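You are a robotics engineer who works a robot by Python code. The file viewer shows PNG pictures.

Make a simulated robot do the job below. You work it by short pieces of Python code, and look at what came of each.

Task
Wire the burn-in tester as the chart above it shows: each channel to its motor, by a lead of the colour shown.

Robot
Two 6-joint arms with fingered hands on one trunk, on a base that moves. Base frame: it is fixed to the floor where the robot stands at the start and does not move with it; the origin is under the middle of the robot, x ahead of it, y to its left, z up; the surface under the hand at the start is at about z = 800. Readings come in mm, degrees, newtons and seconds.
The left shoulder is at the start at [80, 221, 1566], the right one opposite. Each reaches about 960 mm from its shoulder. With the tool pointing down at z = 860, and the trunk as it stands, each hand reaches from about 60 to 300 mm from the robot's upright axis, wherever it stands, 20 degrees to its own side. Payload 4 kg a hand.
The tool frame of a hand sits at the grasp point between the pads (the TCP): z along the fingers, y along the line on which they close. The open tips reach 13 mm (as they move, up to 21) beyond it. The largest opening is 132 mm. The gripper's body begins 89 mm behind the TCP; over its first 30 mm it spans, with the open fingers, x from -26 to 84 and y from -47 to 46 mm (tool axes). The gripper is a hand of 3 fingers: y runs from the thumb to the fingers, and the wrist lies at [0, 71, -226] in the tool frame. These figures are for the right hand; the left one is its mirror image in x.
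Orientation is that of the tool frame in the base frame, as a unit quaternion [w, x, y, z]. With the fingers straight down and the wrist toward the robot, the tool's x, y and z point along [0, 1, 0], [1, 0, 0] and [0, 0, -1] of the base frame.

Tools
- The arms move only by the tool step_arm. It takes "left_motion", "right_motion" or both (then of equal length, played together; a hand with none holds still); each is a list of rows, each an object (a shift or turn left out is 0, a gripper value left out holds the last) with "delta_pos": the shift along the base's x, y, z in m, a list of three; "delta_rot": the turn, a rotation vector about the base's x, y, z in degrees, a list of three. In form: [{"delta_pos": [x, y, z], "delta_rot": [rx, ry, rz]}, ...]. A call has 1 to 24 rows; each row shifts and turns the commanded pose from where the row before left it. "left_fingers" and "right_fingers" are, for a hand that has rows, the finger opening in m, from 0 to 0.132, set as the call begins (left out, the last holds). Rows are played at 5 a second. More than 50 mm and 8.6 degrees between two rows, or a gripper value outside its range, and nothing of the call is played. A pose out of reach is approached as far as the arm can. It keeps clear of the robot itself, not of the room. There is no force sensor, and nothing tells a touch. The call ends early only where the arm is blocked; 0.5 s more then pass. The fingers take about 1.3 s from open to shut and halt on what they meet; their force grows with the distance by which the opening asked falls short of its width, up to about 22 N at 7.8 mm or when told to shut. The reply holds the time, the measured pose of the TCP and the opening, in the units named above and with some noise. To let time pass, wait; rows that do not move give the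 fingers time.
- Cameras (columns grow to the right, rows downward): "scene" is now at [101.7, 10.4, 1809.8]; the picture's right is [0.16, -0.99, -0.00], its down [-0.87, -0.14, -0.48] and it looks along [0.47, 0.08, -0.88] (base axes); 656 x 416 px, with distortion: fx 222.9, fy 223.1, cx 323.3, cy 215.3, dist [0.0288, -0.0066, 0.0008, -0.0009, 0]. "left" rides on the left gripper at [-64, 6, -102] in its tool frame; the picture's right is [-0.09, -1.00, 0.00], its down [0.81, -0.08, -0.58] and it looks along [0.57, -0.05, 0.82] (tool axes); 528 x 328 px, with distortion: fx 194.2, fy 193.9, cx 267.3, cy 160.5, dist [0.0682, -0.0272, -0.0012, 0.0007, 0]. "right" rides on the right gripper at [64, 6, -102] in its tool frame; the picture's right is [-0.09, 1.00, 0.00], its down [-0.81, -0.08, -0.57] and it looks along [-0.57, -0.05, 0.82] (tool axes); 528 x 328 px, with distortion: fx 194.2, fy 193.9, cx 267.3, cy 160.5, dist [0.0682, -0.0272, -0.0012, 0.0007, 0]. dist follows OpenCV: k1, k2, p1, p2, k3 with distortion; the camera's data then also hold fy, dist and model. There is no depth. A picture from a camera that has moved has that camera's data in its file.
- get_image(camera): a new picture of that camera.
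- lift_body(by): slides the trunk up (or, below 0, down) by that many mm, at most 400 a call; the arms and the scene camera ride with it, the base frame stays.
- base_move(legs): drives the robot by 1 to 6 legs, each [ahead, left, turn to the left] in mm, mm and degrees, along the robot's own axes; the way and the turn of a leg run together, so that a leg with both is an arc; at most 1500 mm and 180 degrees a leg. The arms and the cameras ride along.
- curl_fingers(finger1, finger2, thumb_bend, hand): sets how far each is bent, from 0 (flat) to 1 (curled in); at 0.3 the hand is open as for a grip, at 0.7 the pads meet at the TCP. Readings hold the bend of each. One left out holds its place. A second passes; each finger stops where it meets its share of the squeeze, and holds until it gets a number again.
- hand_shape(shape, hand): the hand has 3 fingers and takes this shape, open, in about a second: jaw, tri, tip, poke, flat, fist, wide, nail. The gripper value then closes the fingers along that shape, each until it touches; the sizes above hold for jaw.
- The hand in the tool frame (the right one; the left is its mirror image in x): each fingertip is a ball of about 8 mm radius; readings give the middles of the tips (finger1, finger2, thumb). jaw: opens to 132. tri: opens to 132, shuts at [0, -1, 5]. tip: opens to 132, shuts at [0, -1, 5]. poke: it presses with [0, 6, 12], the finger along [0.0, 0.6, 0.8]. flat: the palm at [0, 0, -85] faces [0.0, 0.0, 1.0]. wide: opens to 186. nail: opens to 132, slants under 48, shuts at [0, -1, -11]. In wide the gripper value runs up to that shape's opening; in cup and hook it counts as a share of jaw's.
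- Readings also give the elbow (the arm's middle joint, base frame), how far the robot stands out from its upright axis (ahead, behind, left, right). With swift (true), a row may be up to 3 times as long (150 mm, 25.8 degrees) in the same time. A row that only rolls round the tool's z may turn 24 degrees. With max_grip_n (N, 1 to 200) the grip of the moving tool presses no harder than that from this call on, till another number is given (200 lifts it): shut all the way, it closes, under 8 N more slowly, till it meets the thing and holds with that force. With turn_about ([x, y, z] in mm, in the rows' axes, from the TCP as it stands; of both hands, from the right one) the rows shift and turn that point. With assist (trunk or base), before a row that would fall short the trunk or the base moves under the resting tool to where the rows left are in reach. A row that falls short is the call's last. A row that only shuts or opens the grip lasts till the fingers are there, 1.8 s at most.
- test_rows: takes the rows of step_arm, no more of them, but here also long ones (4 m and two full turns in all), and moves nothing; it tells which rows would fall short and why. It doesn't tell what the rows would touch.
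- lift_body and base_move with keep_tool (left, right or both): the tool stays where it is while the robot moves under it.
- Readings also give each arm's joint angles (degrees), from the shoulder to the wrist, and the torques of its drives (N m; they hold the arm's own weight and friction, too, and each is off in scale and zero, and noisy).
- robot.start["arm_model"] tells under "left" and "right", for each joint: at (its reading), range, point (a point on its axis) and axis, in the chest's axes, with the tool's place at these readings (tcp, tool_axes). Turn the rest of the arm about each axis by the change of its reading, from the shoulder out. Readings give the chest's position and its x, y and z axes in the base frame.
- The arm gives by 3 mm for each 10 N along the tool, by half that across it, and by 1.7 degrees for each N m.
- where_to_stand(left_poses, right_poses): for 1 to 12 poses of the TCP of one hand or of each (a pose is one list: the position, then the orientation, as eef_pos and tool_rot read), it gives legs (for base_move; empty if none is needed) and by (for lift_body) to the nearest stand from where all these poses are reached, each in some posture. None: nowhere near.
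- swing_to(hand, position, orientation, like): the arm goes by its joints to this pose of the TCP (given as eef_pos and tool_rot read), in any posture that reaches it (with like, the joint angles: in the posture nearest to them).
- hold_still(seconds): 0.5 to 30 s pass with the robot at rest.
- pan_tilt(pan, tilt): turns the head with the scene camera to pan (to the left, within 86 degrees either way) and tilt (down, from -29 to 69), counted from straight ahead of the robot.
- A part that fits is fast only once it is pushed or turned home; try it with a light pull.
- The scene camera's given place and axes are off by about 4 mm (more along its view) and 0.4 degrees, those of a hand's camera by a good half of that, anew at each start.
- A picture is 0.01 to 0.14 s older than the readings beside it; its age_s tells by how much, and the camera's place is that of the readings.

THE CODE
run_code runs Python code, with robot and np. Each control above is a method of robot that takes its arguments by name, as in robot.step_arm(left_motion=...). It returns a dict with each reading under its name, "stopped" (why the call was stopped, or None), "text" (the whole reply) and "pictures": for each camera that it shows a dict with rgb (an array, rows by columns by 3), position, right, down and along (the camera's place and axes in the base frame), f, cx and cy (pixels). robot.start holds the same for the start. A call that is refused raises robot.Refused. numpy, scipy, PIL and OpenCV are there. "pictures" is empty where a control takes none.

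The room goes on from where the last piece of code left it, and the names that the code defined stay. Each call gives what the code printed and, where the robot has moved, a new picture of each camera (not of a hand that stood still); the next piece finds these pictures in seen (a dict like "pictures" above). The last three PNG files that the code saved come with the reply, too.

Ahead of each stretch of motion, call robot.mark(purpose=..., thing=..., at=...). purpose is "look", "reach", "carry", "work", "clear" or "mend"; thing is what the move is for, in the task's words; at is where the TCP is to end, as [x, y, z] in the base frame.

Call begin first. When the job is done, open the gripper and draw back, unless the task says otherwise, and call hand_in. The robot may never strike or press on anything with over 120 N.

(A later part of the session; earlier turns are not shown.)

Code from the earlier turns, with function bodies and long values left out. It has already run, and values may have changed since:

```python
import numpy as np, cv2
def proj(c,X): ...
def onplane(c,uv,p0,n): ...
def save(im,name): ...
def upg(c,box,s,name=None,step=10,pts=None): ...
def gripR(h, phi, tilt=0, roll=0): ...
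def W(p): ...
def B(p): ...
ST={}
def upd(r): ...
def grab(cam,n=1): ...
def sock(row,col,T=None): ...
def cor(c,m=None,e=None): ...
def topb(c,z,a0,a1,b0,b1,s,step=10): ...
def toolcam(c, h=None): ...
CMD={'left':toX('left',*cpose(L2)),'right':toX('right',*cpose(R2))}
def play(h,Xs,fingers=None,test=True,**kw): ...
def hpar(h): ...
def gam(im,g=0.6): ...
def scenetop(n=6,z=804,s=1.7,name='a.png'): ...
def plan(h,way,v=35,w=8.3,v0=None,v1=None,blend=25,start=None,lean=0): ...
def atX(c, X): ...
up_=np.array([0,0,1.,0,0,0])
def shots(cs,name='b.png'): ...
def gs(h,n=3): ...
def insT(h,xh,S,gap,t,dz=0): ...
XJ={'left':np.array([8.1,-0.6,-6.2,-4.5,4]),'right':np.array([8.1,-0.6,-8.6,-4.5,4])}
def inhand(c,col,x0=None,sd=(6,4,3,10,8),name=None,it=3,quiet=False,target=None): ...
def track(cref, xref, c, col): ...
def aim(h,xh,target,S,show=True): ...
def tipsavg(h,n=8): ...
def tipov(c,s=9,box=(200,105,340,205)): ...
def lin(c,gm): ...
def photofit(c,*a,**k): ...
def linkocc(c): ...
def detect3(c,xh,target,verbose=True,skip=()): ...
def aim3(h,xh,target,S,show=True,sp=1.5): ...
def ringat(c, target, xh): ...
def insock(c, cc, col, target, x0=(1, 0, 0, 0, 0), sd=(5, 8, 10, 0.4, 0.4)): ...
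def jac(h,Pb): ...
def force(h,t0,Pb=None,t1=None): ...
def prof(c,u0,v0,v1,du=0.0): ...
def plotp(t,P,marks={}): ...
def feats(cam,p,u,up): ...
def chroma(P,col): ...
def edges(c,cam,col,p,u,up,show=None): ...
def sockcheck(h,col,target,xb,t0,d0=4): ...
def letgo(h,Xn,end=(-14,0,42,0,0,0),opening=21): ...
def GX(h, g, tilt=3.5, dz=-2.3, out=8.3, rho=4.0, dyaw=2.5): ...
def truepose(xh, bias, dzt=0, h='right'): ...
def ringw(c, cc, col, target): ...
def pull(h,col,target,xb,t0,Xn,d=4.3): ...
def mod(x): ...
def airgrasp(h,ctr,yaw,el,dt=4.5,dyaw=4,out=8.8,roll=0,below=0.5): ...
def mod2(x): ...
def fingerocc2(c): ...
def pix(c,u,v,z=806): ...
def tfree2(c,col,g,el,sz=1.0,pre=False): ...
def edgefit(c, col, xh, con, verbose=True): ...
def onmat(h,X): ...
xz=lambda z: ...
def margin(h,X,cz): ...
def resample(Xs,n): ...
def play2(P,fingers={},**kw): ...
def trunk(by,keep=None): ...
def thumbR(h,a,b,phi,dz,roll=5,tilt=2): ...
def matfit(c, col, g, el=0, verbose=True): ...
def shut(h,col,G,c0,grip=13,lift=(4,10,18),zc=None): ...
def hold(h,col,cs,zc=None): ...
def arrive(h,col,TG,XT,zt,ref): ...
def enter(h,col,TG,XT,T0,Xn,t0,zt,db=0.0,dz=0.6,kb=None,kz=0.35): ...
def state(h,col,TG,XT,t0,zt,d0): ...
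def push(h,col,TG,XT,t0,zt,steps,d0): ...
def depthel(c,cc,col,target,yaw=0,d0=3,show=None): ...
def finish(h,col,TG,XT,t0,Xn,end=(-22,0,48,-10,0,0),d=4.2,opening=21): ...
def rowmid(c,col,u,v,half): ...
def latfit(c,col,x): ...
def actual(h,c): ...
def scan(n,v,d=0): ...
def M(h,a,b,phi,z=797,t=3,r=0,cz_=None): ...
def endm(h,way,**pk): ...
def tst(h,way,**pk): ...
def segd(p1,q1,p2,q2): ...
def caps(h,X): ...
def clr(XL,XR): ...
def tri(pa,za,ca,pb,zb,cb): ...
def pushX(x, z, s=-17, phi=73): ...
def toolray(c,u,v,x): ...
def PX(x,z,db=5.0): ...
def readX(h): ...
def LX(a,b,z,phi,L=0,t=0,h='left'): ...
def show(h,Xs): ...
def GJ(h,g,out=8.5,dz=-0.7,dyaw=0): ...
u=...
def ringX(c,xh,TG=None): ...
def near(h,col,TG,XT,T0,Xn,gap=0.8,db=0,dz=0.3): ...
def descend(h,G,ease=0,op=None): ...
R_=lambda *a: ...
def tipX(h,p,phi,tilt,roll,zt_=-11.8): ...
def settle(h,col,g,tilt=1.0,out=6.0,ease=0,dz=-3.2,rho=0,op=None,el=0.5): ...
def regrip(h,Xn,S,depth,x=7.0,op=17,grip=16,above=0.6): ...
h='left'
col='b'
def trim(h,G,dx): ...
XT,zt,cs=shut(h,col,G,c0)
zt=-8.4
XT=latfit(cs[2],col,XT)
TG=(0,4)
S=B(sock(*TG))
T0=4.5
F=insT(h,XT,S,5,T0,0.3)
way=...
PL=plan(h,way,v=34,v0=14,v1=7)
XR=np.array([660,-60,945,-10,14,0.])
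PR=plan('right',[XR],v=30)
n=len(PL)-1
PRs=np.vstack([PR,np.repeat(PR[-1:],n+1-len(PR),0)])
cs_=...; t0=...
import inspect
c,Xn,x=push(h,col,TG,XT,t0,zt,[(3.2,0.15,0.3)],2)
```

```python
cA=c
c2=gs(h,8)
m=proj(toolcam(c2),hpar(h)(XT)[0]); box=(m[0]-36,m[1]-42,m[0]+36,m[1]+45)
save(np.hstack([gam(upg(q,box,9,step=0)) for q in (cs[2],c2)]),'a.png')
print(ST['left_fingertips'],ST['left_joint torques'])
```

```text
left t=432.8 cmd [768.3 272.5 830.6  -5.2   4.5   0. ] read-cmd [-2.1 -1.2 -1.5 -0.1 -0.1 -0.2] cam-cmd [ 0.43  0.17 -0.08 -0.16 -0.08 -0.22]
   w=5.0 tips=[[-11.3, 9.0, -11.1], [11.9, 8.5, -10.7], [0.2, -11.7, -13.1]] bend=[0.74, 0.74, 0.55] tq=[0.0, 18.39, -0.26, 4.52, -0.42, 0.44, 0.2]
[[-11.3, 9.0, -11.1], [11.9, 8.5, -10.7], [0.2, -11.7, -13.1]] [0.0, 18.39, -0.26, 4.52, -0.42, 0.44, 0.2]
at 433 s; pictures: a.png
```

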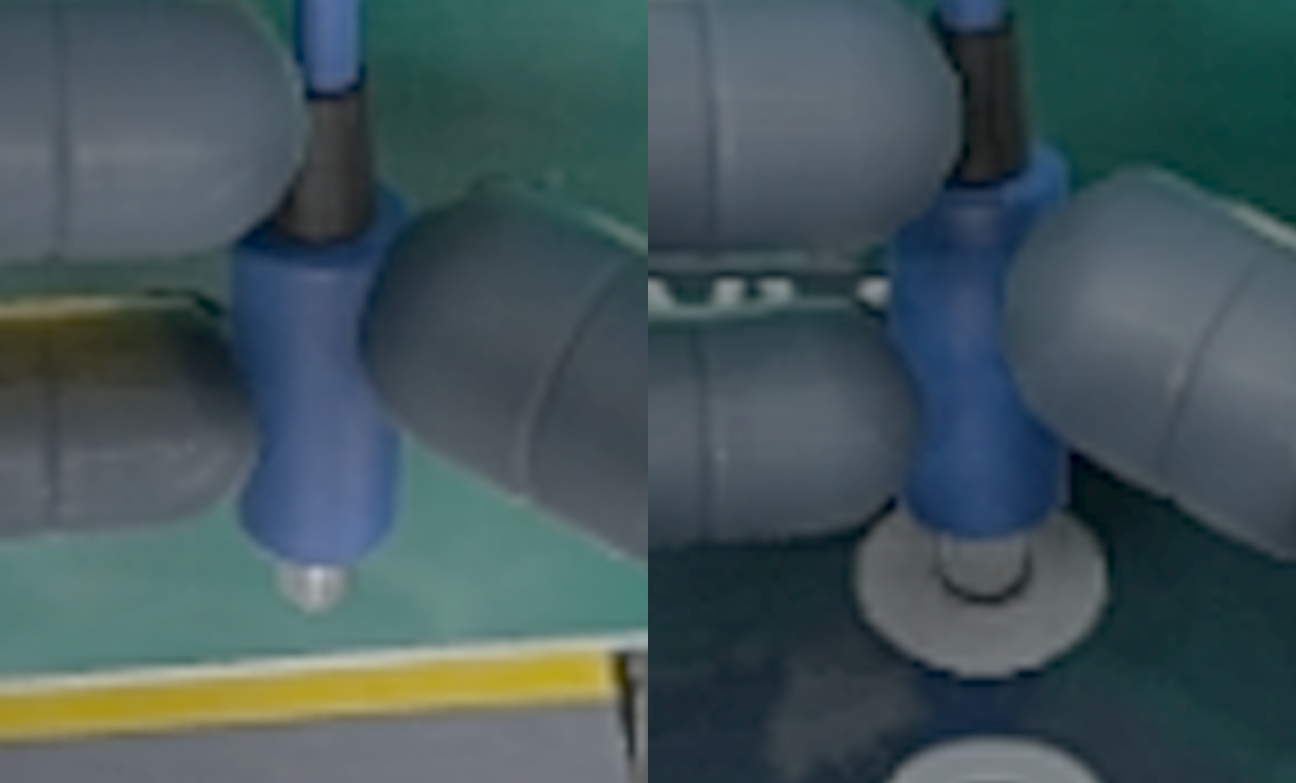

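```python
c2=atX(c2,Xn) if False else c2
im=gam(topb(cor(c2),803,620,800,170,420,5,step=20),0.75); save(im,'a.png')
```

```text
at 433 s; pictures: a.png
```

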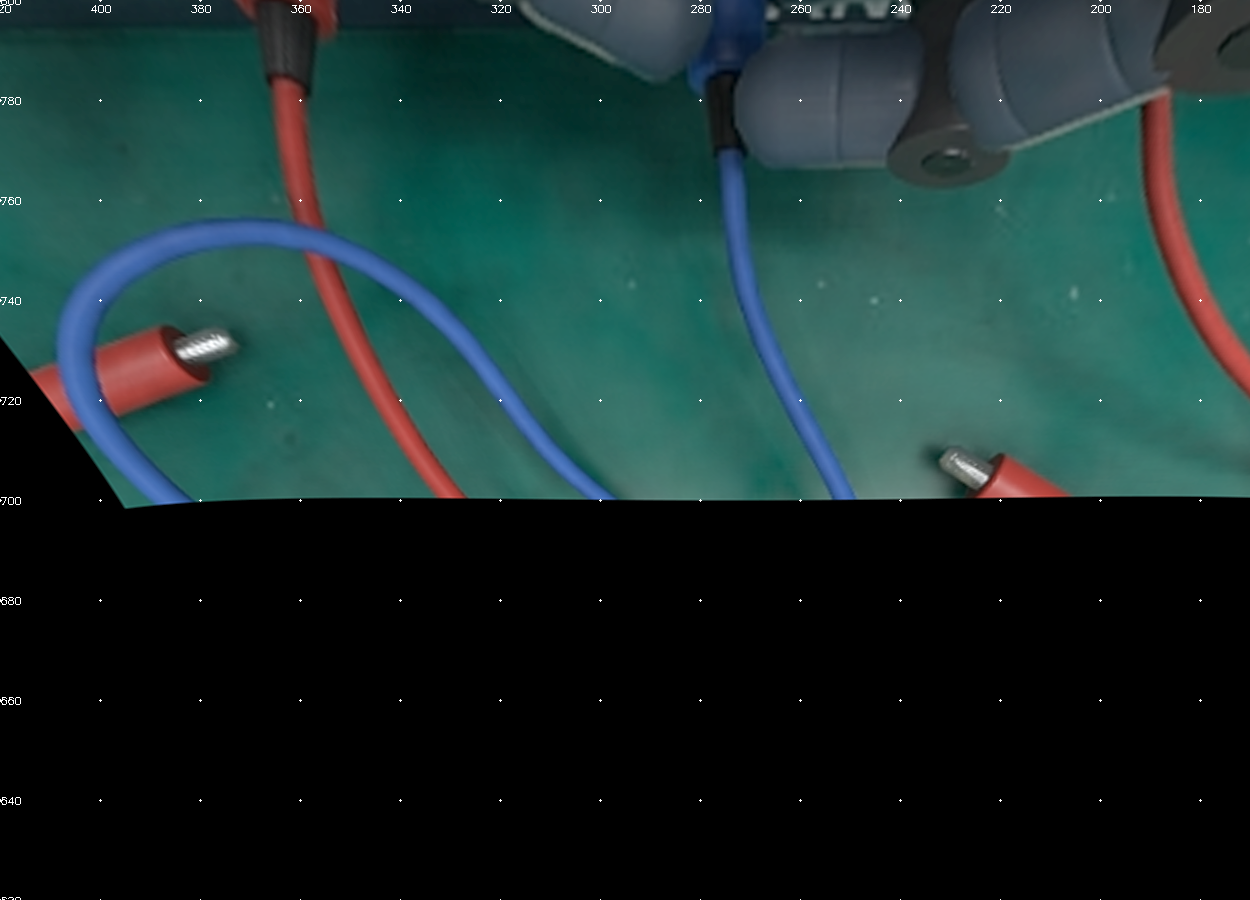

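```python
X=CMD[h].copy()
G=GX(h,[734,274,-2],tilt=3,rho=0,dyaw=3,out=6,dz=-3.2); print(G)
robot.mark(purpose='mend',thing='blue lead: set the slipped plug on the mat to grip it anew',at=W(G[:3]).round().tolist())
P=plan(h,[X+[-9,0,-0.8,0,0,0],G+[3,0,20,0,0,0],G+up_*5],v=14,v0=4,v1=5,blend=8)
P=np.vstack([P,[G+up_*2.2,G]]); show(h,P); play(h,P)
c0=gs(h,5); shots((c2,c0),'a.png')
Xa=actual(h,c0); print('at',Xa); xa,_=inhand(c0,col,XJ[h]); Xa[2]=0.5*(Xa[2]+797.3); x=edgefit(c0,col,xa,onmat(h,Xa))
```

```text
[728.51 273.88 794.24  -5.     3.     0.  ]
8 rows, margins [30, 29, 28, 28, 28, 29, 30, 31, 32] err 0.0
left t=434.8 cmd [728.5 273.9 794.2  -5.    3.    0. ] read-cmd [ 1.3 -0.9  4.6 -0.3  0.2 -0.1] cam-cmd [ 0.98 -0.89  5.01 -0.21  0.13  0.02]
   w=5.8 tips=[[-11.9, 8.1, -12.4], [12.3, 8.6, -9.7], [0.0, -10.2, -14.7]] bend=[0.75, 0.74, 0.55] tq=[-2.44, 8.9, -0.3, 0.35, 1.29, 0.83, -0.11]
at [729.49 272.99 799.95  -5.21   3.13   0.02]
inhand [ 6.15 -1.89 -6.21 -5.79  0.58] rms 4.3
edgefit [ 6.14 -1.89 -6.62 -5.79  2.77] tip z -5.6 [ 0.06 -0.19  0.02  0.  ]
at 435 s; pictures: scene, left, a.png
```

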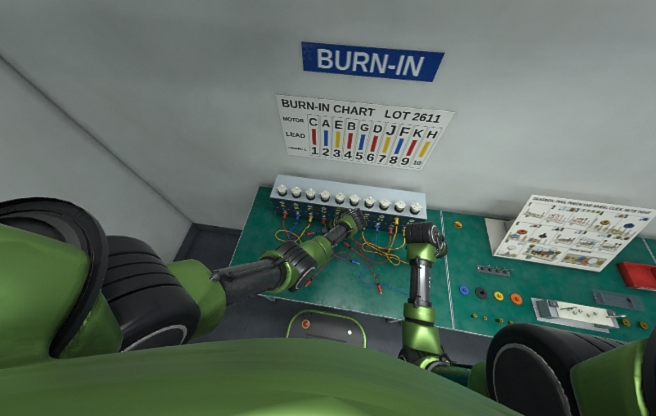

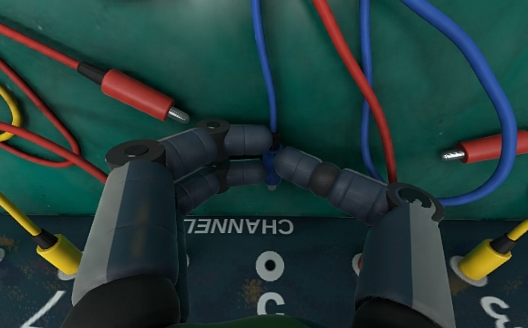

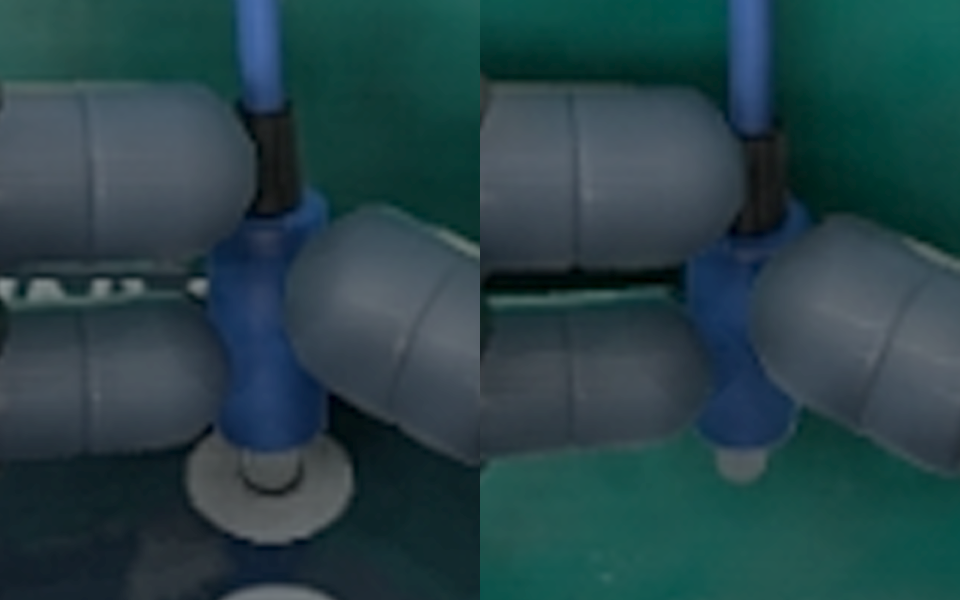

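```python
G2=G+[0.8,-0.4,0,0,0,0]
play(h,[G,G+up_*4.5,G2+up_*4.5,G2+up_*2,G2],fingers=19,test=False,max_grip_n=200)
cB=c0; c0=gs(h,5); shots((cB,c0),'a.png')
Xa=actual(h,c0); print('at',Xa); xa,_=inhand(c0,col,XJ[h]); Xa[2]=0.5*(Xa[2]+797.3); x=edgefit(c0,col,xa,onmat(h,Xa))
```

```text
left t=436.1 cmd [729.3 273.5 794.2  -5.    3.    0. ] read-cmd [-1.4 -2.2  2.5 -0.3  0.1 -0. ] cam-cmd [ 0.64 -1.78  4.42 -0.22  0.05  0.08]
   w=20.0 tips=[[-12.4, 16.9, -11.0], [12.3, 17.9, -11.1], [0.1, -17.0, -13.6]] bend=[0.7, 0.7, 0.48] tq=[0.81, 11.61, -0.37, 1.28, -0.15, 0.58, 0.1]
at [729.96 271.7  799.36  -5.22   3.05   0.08]
inhand [  5.98  -1.07  -7.84 -21.05   2.74] rms 5.2
edgefit [  6.58  -1.07  -7.3  -21.05   5.05] tip z -5.5 [ 0.07 -0.21  0.01  0.  ]
at 436 s; pictures: scene, left, a.png
```

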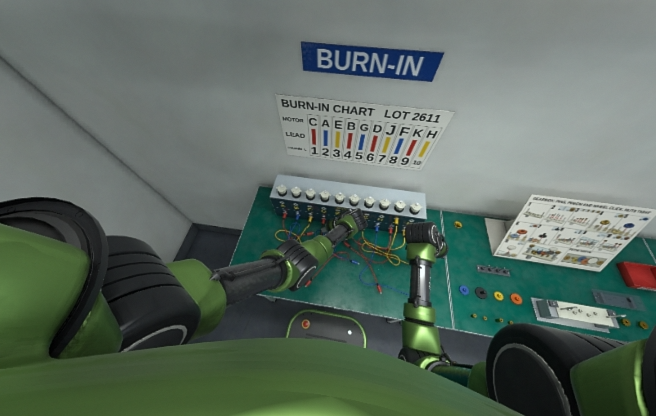

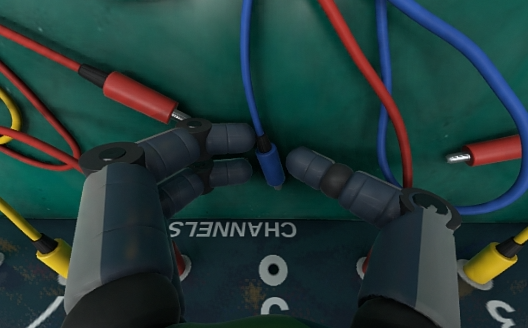

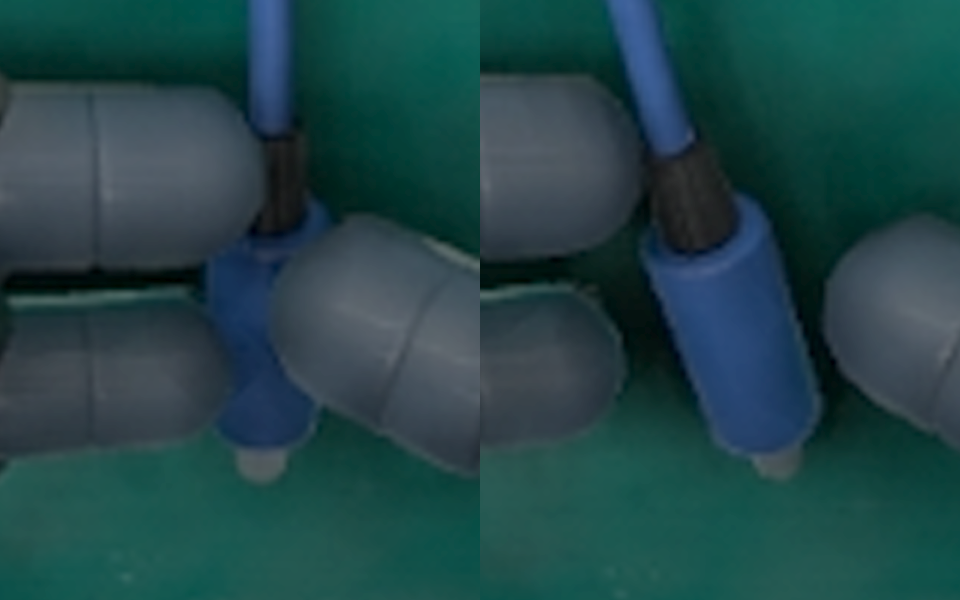

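```python
G3=G2+[2.0,0.0,-0.4,5,0,0]
play(h,[G2,(G2+G3)/2+up_*3.8,G3+up_*2.5,G3],test=False)
cB=c0; c0=gs(h,5); shots((cB,c0),'a.png')
Xa=actual(h,c0); print('at',Xa); xa,_=inhand(c0,col,np.r_[5,-1,-8,-16,3]); Xa[2]=0.5*(Xa[2]+797.3); x=edgefit(c0,col,xa,onmat(h,Xa))
```

```text
left t=437.4 cmd [731.3 273.5 793.8   0.    3.    0. ] read-cmd [-0.4 -0.5  4.3 -0.2  0.1  0.1] cam-cmd [ 0.85 -2.71  6.25 -0.19  0.07  0.18]
   w=19.4 tips=[[-11.9, 18.4, -9.5], [12.2, 17.2, -10.7], [0.3, -18.8, -12.7]] bend=[0.69, 0.7, 0.49] tq=[0.44, 10.44, 0.01, 0.62, 0.2, 0.92, 0.23]
at [732.17 270.77 800.79  -0.19   3.07   0.18]
inhand [  1.43   1.58  -5.92 -17.12  -0.42] rms 6.3
edgefit [  1.42   1.58  -6.81 -17.12   4.89] tip z -5.1 [ 0.06 -0.2   0.01  0.  ]
at 437 s; pictures: scene, left, a.png
```

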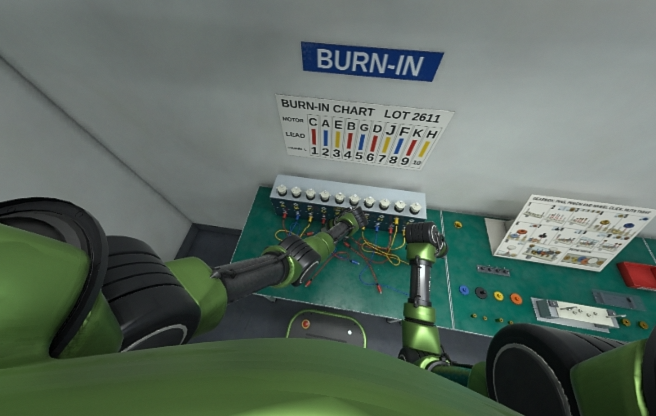

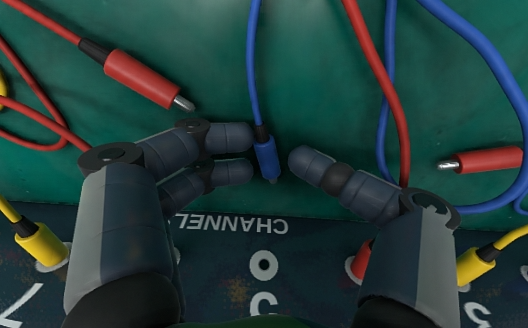

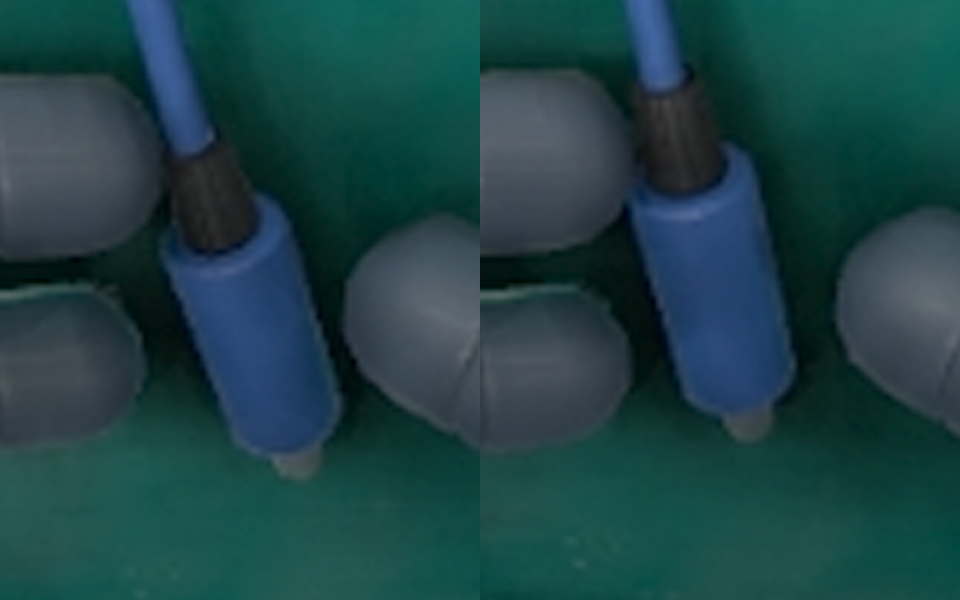

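```python
tc=toolcam(c0)
Xa=actual(h,c0); R=gripR(h,*Xa[3:])
for nm,uv,xp in [('finger knuckle',(110,158),-21),('finger mid joint',(193,126),-20),('thumb knuckle',(430,207),-10),('thumb joint',(338,177),0)]:
    q=onplane(tc,[uv],np.array([xp,0,0.]),np.array([1.,0,0]))[0]; print(nm,q.round(1),(Xa[:3]+R@q).round(1))
print(Xa)
save(gam(upg(c0,(0,60,528,328),2.5,step=0),0.7),'a.png')
cs_=grab('scene',6); u=proj(cor(cs_),W([760,274,830])); save(gam(upg(cs_,(u[0]-50,u[1]-35,u[0]+50,u[1]+45),10,step=0),0.7),'b.png')
```

```text
Traceback (most recent call last):
  File "code268", line 4, in <module>
    q=onplane(tc,[uv],np.array([xp,0,0.]),np.array([1.,0,0]))[0]; print(nm,q.round(1),(Xa[:3]+R@q).round(1))
                                                                                              ~^~
ValueError: matmul: Input operand 1 does not have enough dimensions (has 0, gufunc core with signature (n?,k),(k,m?)->(n?,m?) requires 1)
at 437 s; pictures: none, as the robot has not moved
```

```python
for nm,uv,xp in [('finger knuckle',(110,158),-21),('finger mid joint',(193,126),-20),('thumb knuckle',(430,207),-10),('thumb joint',(338,177),0)]:
    q=np.ravel(onplane(tc,[uv],np.array([xp,0,0.]),np.array([1.,0,0]))); print(nm,q.round(1),(Xa[:3]+R@q).round(1))
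print(Xa)
save(gam(upg(c0,(0,60,528,328),2.5,step=0),0.7),'a.png')
cs_=grab('scene',6); u=np.ravel(proj(cor(cs_),W([760,274,830]))); save(gam(upg(cs_,(u[0]-50,u[1]-35,u[0]+50,u[1]+45),10,step=0),0.7),'b.png')
```

```text
finger knuckle [-21.   54.9 -47.6] [708.5 215.8 847. ]
finger mid joint [-20.   38.1 -17.3] [711.1 232.7 816.9]
thumb knuckle [-10.  -60.4 -48.2] [719.8 331.  848.6]
thumb joint [  0.  -36.  -21.7] [731.1 306.7 822.5]
[732.17 270.77 800.79  -0.19   3.07   0.18]
at 437 s; pictures: a.png, b.png
```

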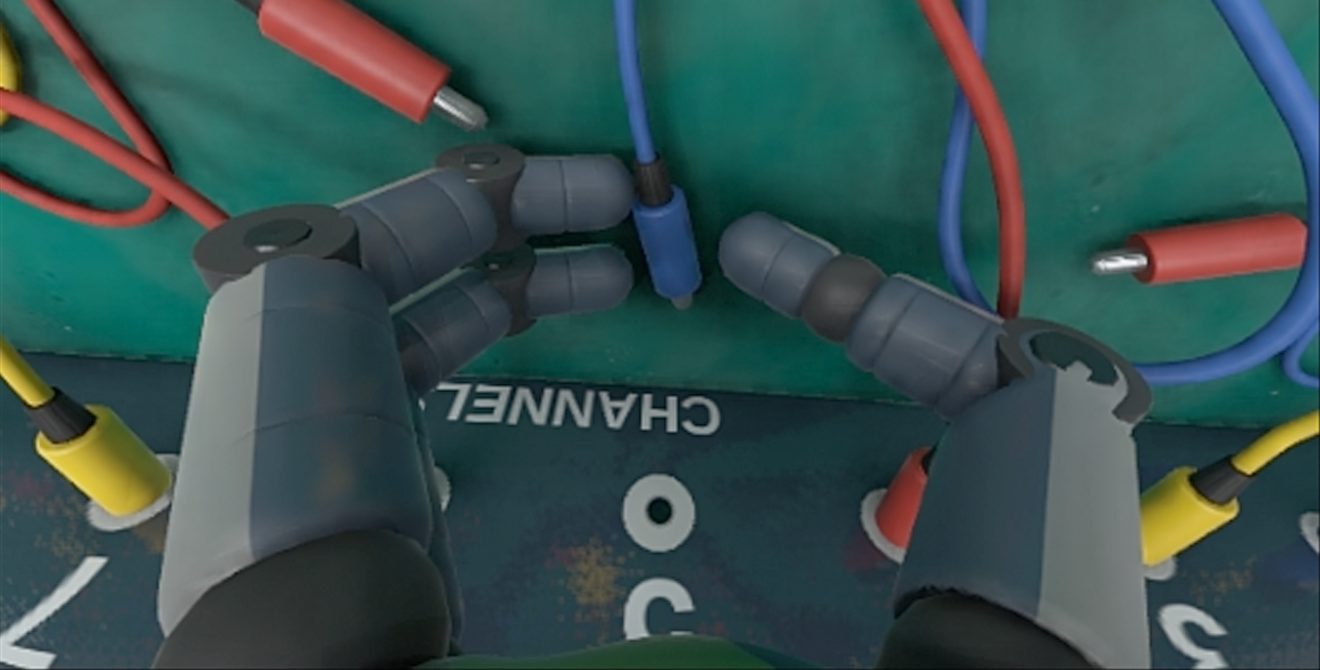

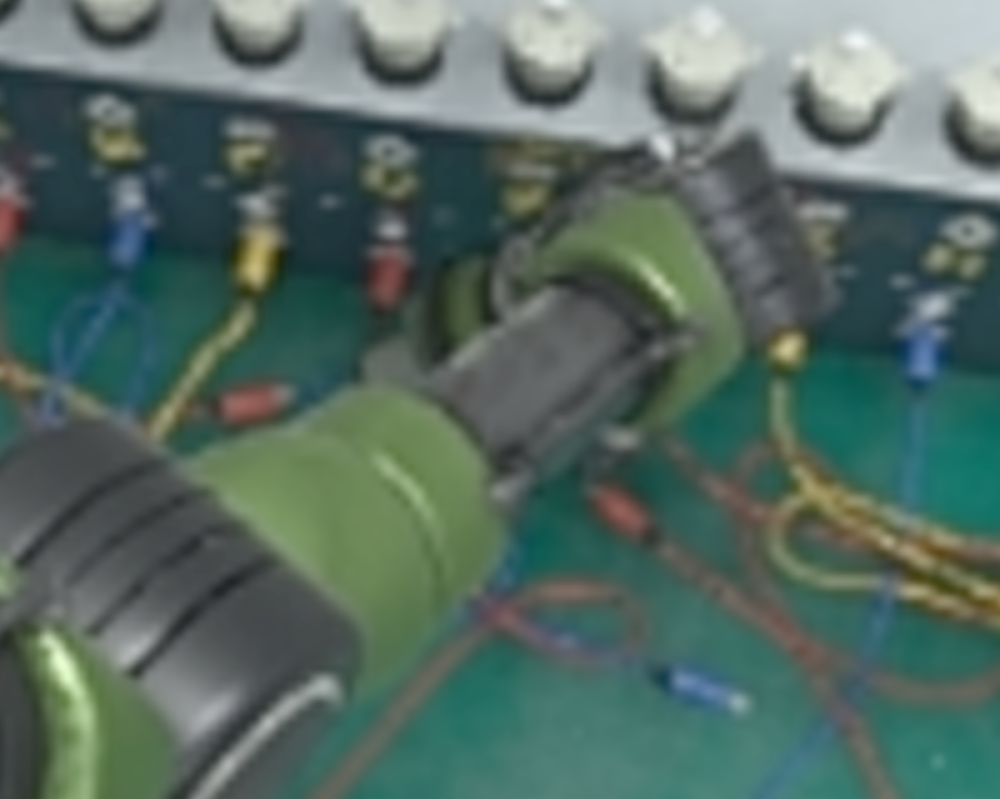

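```python
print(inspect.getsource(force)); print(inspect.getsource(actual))
for nm,p in [('tcp',Xa[:3]),('finger knuckle',[748,212,838]),('thumb knuckle',[735,334,838]),('rear tip',[720,256,803])]:
    print(nm); force(h,t0,np.array(p,float))
im=gam(topb(cor(c0),803,640,790,190,380,6,step=10),0.75); save(im,'a.png')
```

```text
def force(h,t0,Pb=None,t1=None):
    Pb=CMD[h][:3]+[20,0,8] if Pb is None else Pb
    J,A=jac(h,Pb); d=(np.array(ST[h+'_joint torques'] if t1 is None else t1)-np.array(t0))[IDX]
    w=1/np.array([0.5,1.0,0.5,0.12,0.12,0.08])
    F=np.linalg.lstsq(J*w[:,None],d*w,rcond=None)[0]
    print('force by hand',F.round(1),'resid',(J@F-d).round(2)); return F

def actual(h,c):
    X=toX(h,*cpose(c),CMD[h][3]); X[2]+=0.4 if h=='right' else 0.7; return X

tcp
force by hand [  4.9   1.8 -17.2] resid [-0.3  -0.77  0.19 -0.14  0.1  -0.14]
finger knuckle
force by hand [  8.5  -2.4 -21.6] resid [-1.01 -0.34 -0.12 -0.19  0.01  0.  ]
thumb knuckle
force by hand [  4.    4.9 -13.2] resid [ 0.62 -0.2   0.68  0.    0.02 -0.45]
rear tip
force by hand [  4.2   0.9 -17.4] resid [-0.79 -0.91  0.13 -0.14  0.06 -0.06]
at 437 s; pictures: a.png
```

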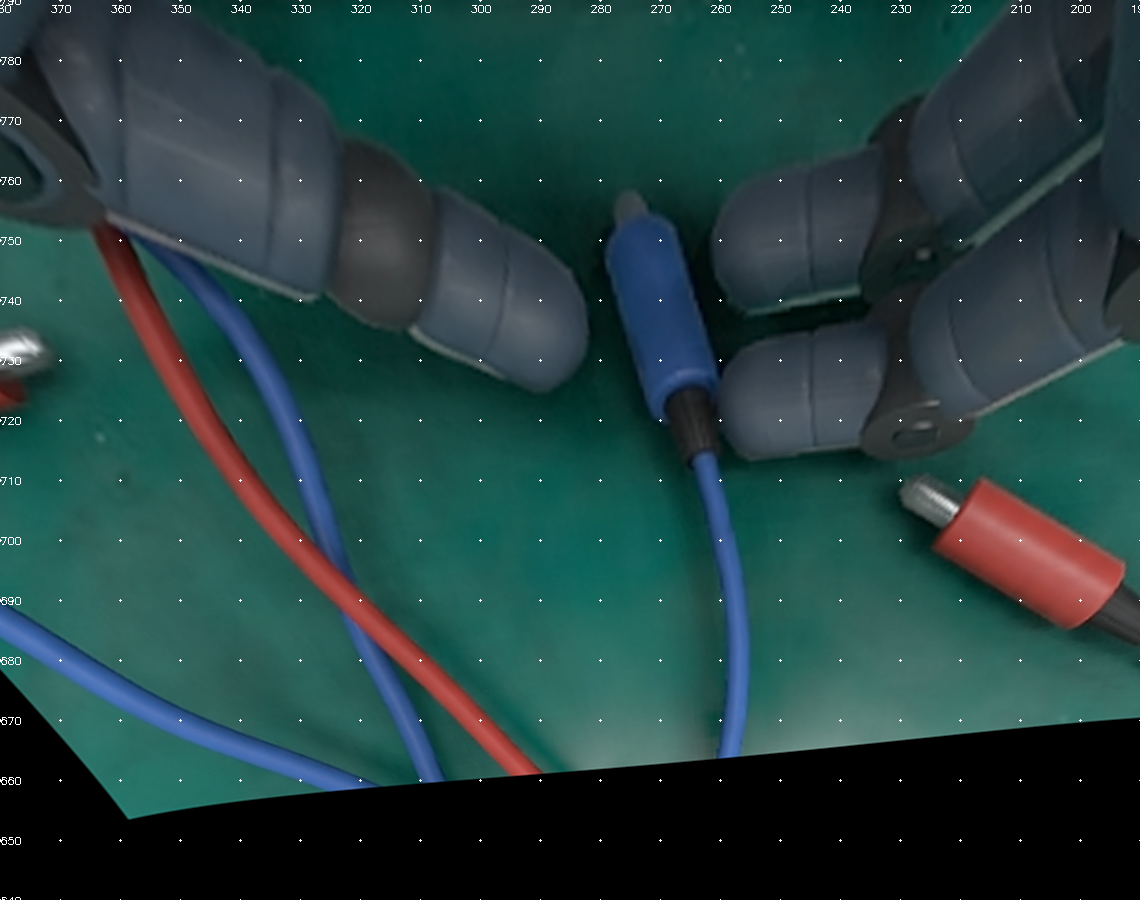

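```python
X=CMD[h].copy(); Y=X+[0,-1.5,5.0,0,0,0]
G=np.array([716.,281,794.4,3,3,0])
robot.mark(purpose='mend',thing='blue lead: bring the plug back to free mat to grip it anew',at=W(G[:3]).round().tolist())
play(h,[X,Y],test=False)
upd(robot.step_arm(left_motion=[{'delta_pos':[0,0,0]}],left_fingers=0.0,max_grip_n=7))
c1=gs(h,3)
play(h,[Y,Y+[-3,1.5,2.5,0.5,0,0],(Y+G)/2+[-2,1,5,0,0,0],G+up_*5.5,G+up_*3.5],test=False)
c2=gs(h,4); shots((c0,c1,c2),'a.png'); print(actual(h,c2))
```

```text
left t=439.6 cmd [731.3 272.  798.8   0.    3.    0. ] read-cmd [-1.2  0.2 -0.1 -0.1 -0.1 -0.2] cam-cmd [ 0.1  -0.8   0.14 -0.17  0.01 -0.15]
   w=6.3 tips=[[-12.5, 11.8, -11.4], [12.4, 9.6, -9.9], [-0.2, -12.2, -12.0]] bend=[0.73, 0.74, 0.56] tq=[-1.14, 14.35, -0.03, 3.9, 0.11, 0.03, -0.15]
left t=440.8 cmd [716.  281.  797.9   3.    3.    0. ] read-cmd [ 0.9 -0.4  0.5 -0.1  0.  -0. ] cam-cmd [ 0.73 -0.31  1.77 -0.09 -0.09 -0.1 ]
   w=6.3 tips=[[-12.5, 11.8, -11.4], [12.4, 9.6, -9.9], [0.4, -11.9, -13.4]] bend=[0.73, 0.74, 0.56] tq=[-0.41, 12.34, -0.88, 2.06, 0.32, -0.11, -0.27]
[716.73 280.69 800.37   2.91   2.91  -0.1 ]
at 441 s; pictures: scene, left, a.png
```

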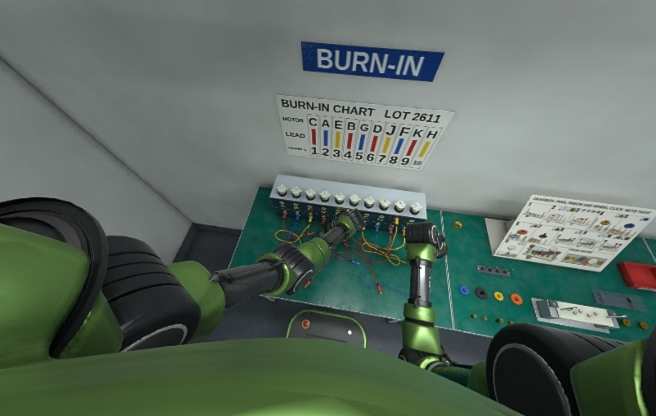

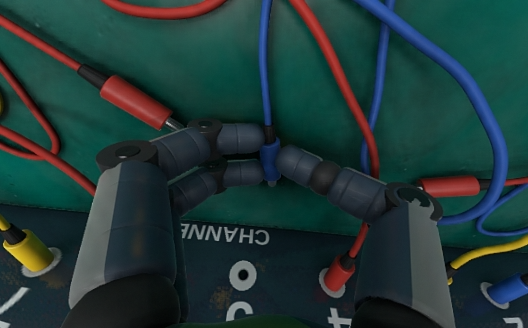

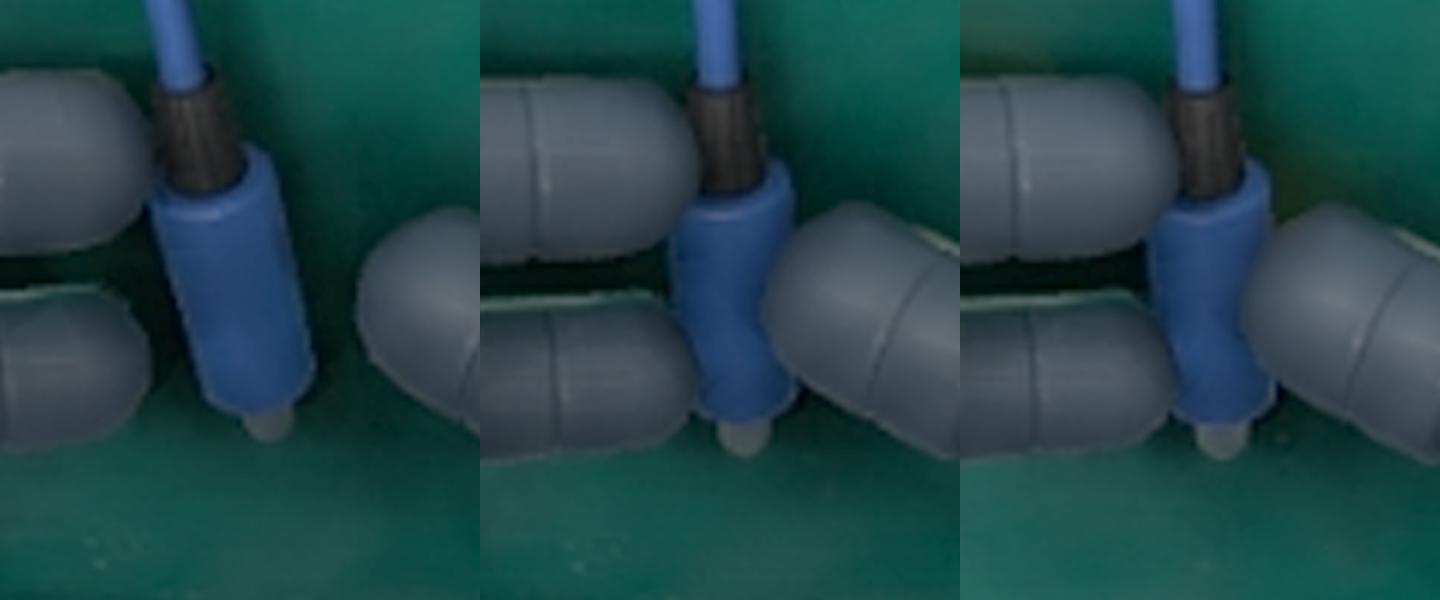

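```python
xa,_=inhand(c2,col,XJ[h]); Xa=actual(h,c2); Xa[2]=799.3; x=edgefit(c2,col,xa,onmat(h,Xa))
dx=np.clip(x[0]-5.0,-3,0); print(dx)
X=CMD[h].copy(); G=G+[dx+0.5,0,0,2,0,0]
play(h,[X,X+up_*1,G+up_*4.3,G+up_*2,G],fingers=19,test=False,max_grip_n=200)
c0=gs(h,5); shots((c2,c0),'a.png'); force(h,t0,G[:3]+[0,0,5])
Xa=actual(h,c0); print('at',Xa); xa,_=inhand(c0,col,np.r_[5,-1,-8,-10,3]); Xa[2]=0.5*(Xa[2]+797.3); x=edgefit(c0,col,xa,onmat(h,Xa))
```

```text
inhand [ 2.41 -0.26 -6.78 -9.26 -1.38] rms 6.3
edgefit [ 2.98 -0.26 -6.42 -9.26  1.17] tip z -6.0 [ 0.1  -0.35  0.03  0.  ]
-2.021330982467545
left t=442.2 cmd [714.5 281.  794.4   5.    3.    0. ] read-cmd [ 1.1 -2.4  2.2 -0.1  0.1  0.1] cam-cmd [ 2.66 -2.79  3.82 -0.15 -0.07  0.1 ]
   w=20.3 tips=[[-11.3, 16.6, -11.1], [11.9, 16.7, -11.0], [-0.6, -18.3, -13.7]] bend=[0.7, 0.7, 0.48] tq=[-0.4, 9.55, -0.23, 0.81, 0.38, -0.17, -0.15]
force by hand [ -0.2   2.4 -10.7] resid [-0.22  0.05 -0.12 -0.13  0.1  -0.16]
at [717.14 278.21 798.92   4.85   2.93   0.1 ]
inhand [  3.24  -0.04  -6.67 -13.09  -3.56] rms 6.5
edgefit [  3.01  -0.04  -7.66 -13.09   0.96] tip z -7.3 [ 0.03 -0.09  0.01  0.  ]
at 442 s; pictures: scene, left, a.png
```

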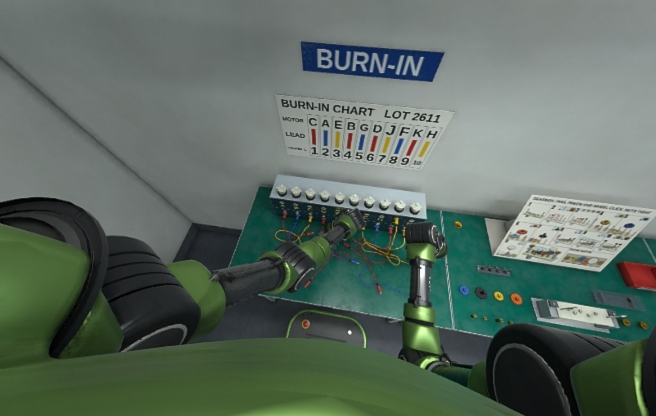

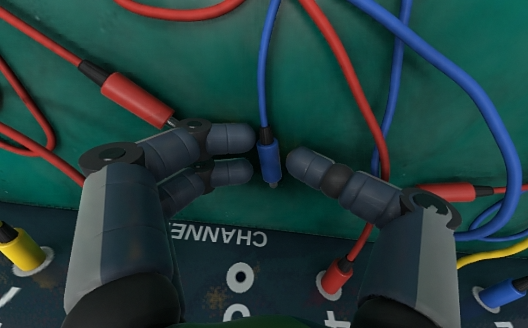

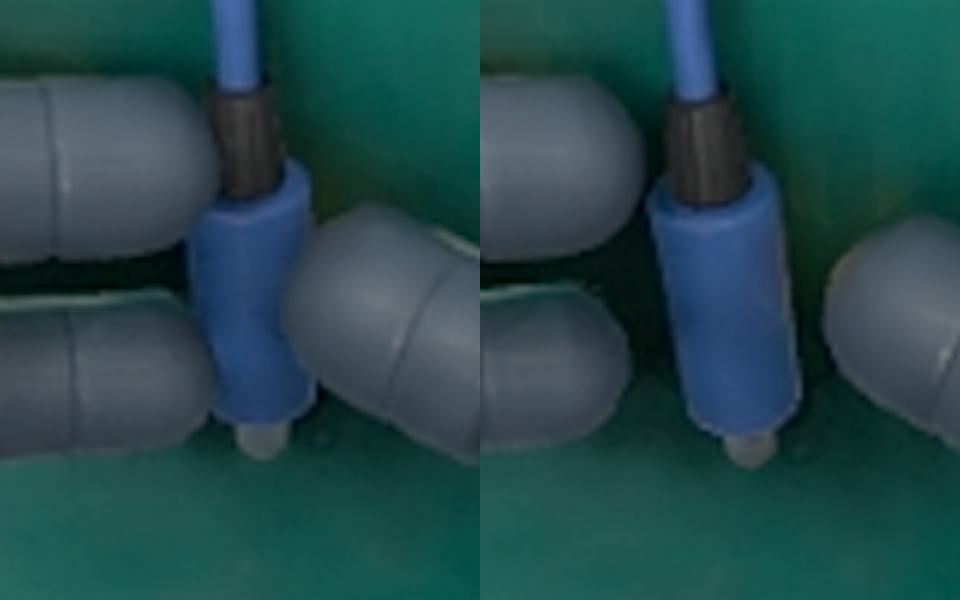

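```python
X=CMD[h].copy(); G=np.array([714.0,277.6,794.4,7,3,0])
play(h,[X,(X+G)/2+up_*5,G+up_*5,G+up_*2.2,G],test=False)
cB=c0; c0=gs(h,5); shots((cB,c0),'a.png'); force(h,t0,G[:3]+[0,0,5])
Xa=actual(h,c0); print('at',Xa); xa,_=inhand(c0,col,np.r_[5,-1,-8,-10,3]); Xa[2]=797.7; x=edgefit(c0,col,xa,onmat(h,Xa))
```

```text
left t=443.8 cmd [714.  277.6 794.4   7.    3.    0. ] read-cmd [ 0.7 -0.8  3.4  0.3  0.1  0.4] cam-cmd [ 1.17  0.63  5.43  0.18 -0.    0.46]
   w=20.0 tips=[[-11.3, 16.6, -11.1], [11.9, 16.7, -11.0], [-0.4, -20.4, -11.2]] bend=[0.7, 0.7, 0.48] tq=[-2.74, 10.3, 0.13, 1.31, 1.47, 1.27, -0.01]
force by hand [  1.7  -3.5 -16.3] resid [-0.03  0.2  -0.1  -0.15  0.13 -0.21]
at [715.17 278.23 800.53   7.18   3.     0.46]
inhand [  2.68  -1.35  -5.85 -10.8   -2.08] rms 6.2
edgefit [  1.33  -1.35  -7.94 -10.8    4.01] tip z -6.5 [ 0.06 -0.19  0.01  0.  ]
at 444 s; pictures: scene, a.png
```

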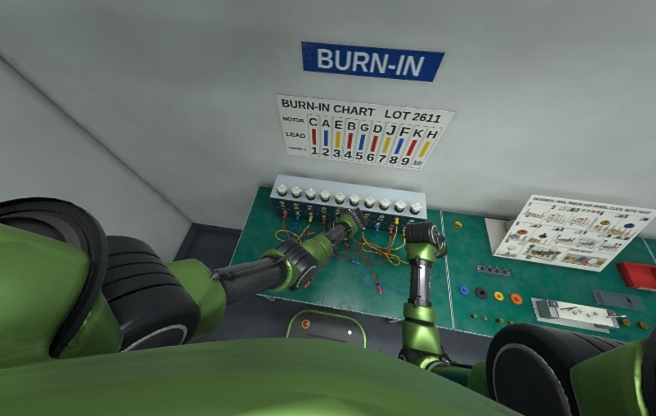

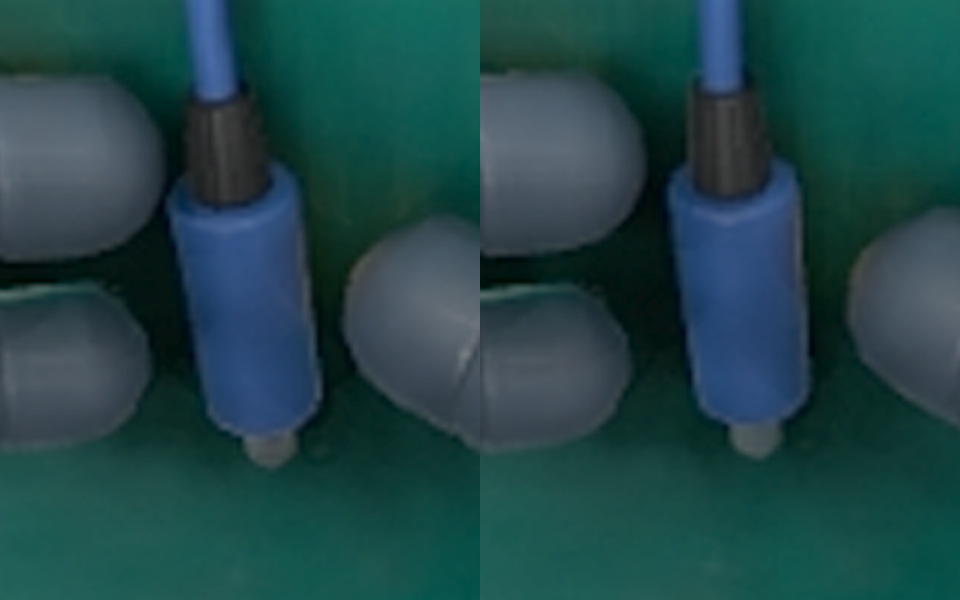

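```python
def flow(ca,cb,pts,r=9):
    A=cv2.cvtColor(np.clip(ca['rgb'],0,255).astype(np.uint8),cv2.COLOR_RGB2GRAY);Bm=cv2.cvtColor(np.clip(cb['rgb'],0,255).astype(np.uint8),cv2.COLOR_RGB2GRAY)
    p=np.array(pts,np.float32).reshape(-1,1,2)
    q,st,er=cv2.calcOpticalFlowPyrLK(A,Bm,p,None,winSize=(2*r+1,2*r+1),maxLevel=2)
    return q.reshape(-1,2),er.ravel()
pts=[(240,276),(225,238),(255,240),(330,285),(100,76),(270,160),(490,297),(25,262),(445,192)]
q,er=flow(cB,c0,pts); print(np.c_[pts,q-pts,er].round(2))
save(np.vstack([gam(upg(k,(0,0,528,328),2,step=0),0.7) for k in (cB,c0)]),'a.png')
```

```text
[[240.   276.    -1.5   -3.     4.99]
 [225.   238.    -1.39  -2.56   7.06]
 [255.   240.    -1.64  -2.16   7.12]
 [330.   285.    -3.24  -2.22   3.86]
 [100.    76.     7.54  -6.17   2.58]
 [270.   160.     2.11  -1.42   2.14]
 [490.   297.   -11.72  -0.8    2.85]
 [ 25.   262.    -5.28  -5.98   2.89]
 [445.   192.     4.29   2.17   2.17]]
at 444 s; pictures: a.png
```

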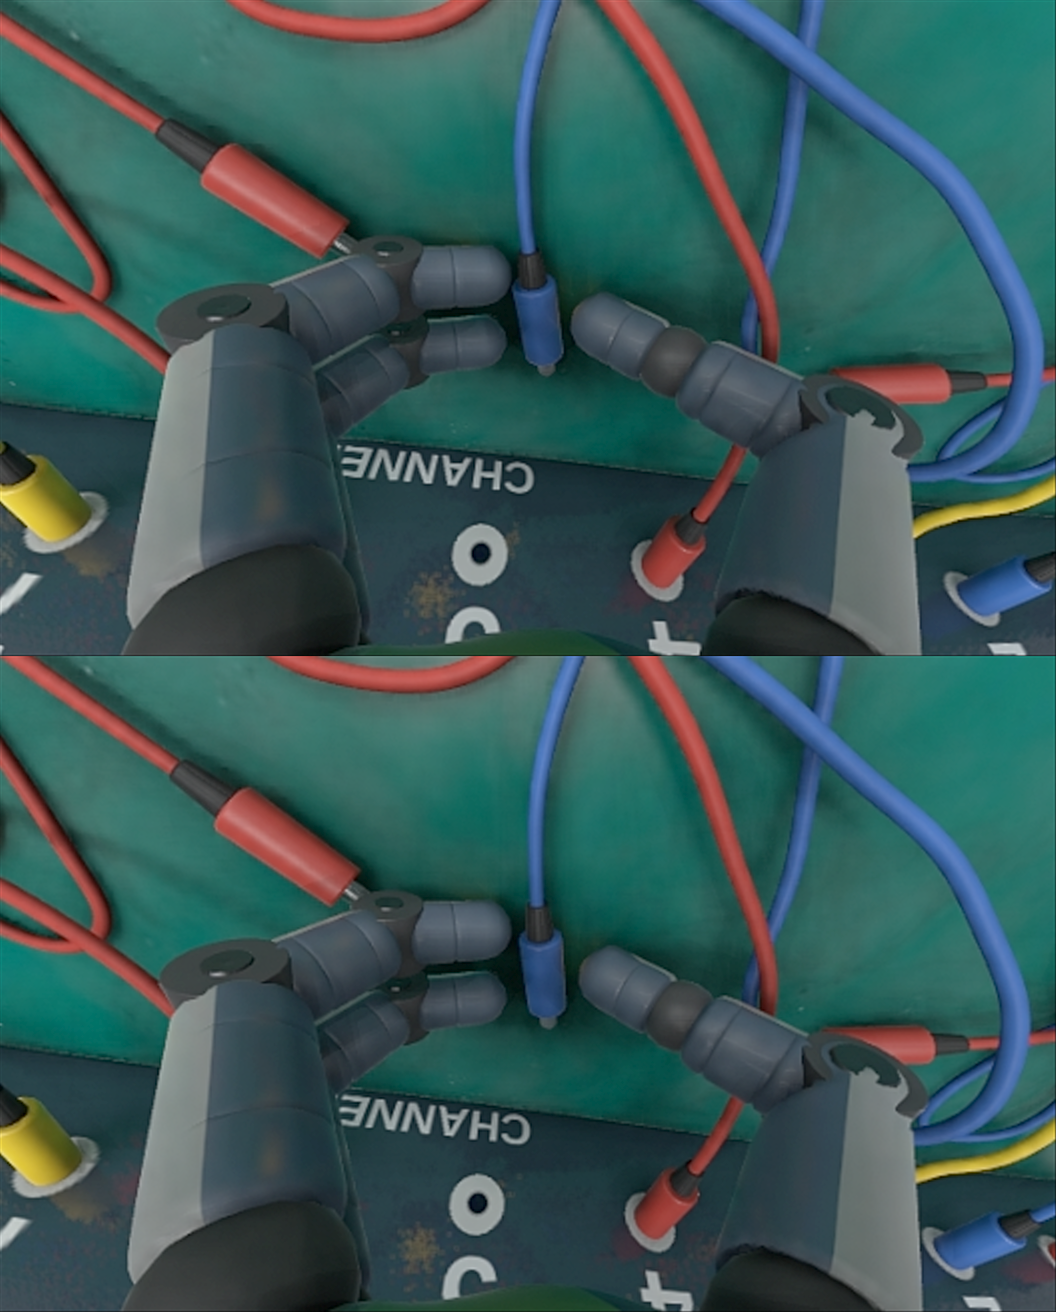

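```python
G,c0=trim(h,G,1.8)
Xa=actual(h,c0); print('at',Xa); xa,_=inhand(c0,col,np.r_[5,-1,-8,-10,3]); Xa[2]=0.5*(Xa[2]+797.7); x=edgefit(c0,col,xa,onmat(h,Xa))
upd(robot.step_arm(left_motion=[{'delta_pos':[0,0,0]}],left_fingers=0.0,max_grip_n=13))
c1=gs(h,5); shots((cB,c0,c1),'a.png'); force(h,t0,G[:3]+[0,0,5])
Xa=actual(h,c1); print('at',Xa); xa,_=inhand(c1,col,XJ[h]); Xa[2]=0.5*(Xa[2]+797.7); x=edgefit(c1,col,xa,onmat(h,Xa))
```

```text
left t=444.9 cmd [712.2 277.4 794.4   7.    3.    0. ] read-cmd [1.2 1.3 5.4 0.2 0.2 0.5] cam-cmd [0.81 1.26 4.01 0.23 0.06 0.44]
   w=18.6 tips=[[-11.3, 16.6, -11.1], [11.9, 16.7, -11.0], [-0.1, -18.2, -11.9]] bend=[0.7, 0.7, 0.49] tq=[-2.92, 8.96, 0.07, -0.07, 1.78, 0.73, -0.23]
at [713.02 278.64 799.11   7.23   3.06   0.44]
inhand [  4.53  -0.74  -6.41 -10.9   -1.23] rms 5.8
edgefit [  4.41  -0.74  -6.93 -10.9    2.77] tip z -5.9 [ 0.03 -0.09  0.01  0.  ]
left t=445.9 cmd [712.2 277.4 794.4   7.    3.    0. ] read-cmd [ 0.5 -1.7  2.2  0.3 -0.1 -0. ] cam-cmd [ 0.32 -0.25  2.79  0.23  0.   -0.03]
   w=8.4 tips=[[-11.8, 9.9, -12.4], [12.2, 10.2, -11.5], [0.3, -10.7, -14.2]] bend=[0.74, 0.73, 0.55] tq=[-1.46, 11.01, -0.41, 1.4, 0.58, 0.27, -0.07]
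force by hand [  0.7   0.3 -10.6] resid [ 0.13 -0.03  0.07 -0.12  0.11 -0.19]
at [712.53 277.13 797.89   7.23   3.    -0.03]
inhand [ 6.63 -0.73 -6.56 -7.28 -2.29] rms 5.9
edgefit [ 6.14 -0.73 -7.66 -7.28  1.75] tip z -7.0 [ 0.1  -0.32  0.03  0.  ]
at 446 s; pictures: scene, left, a.png
```

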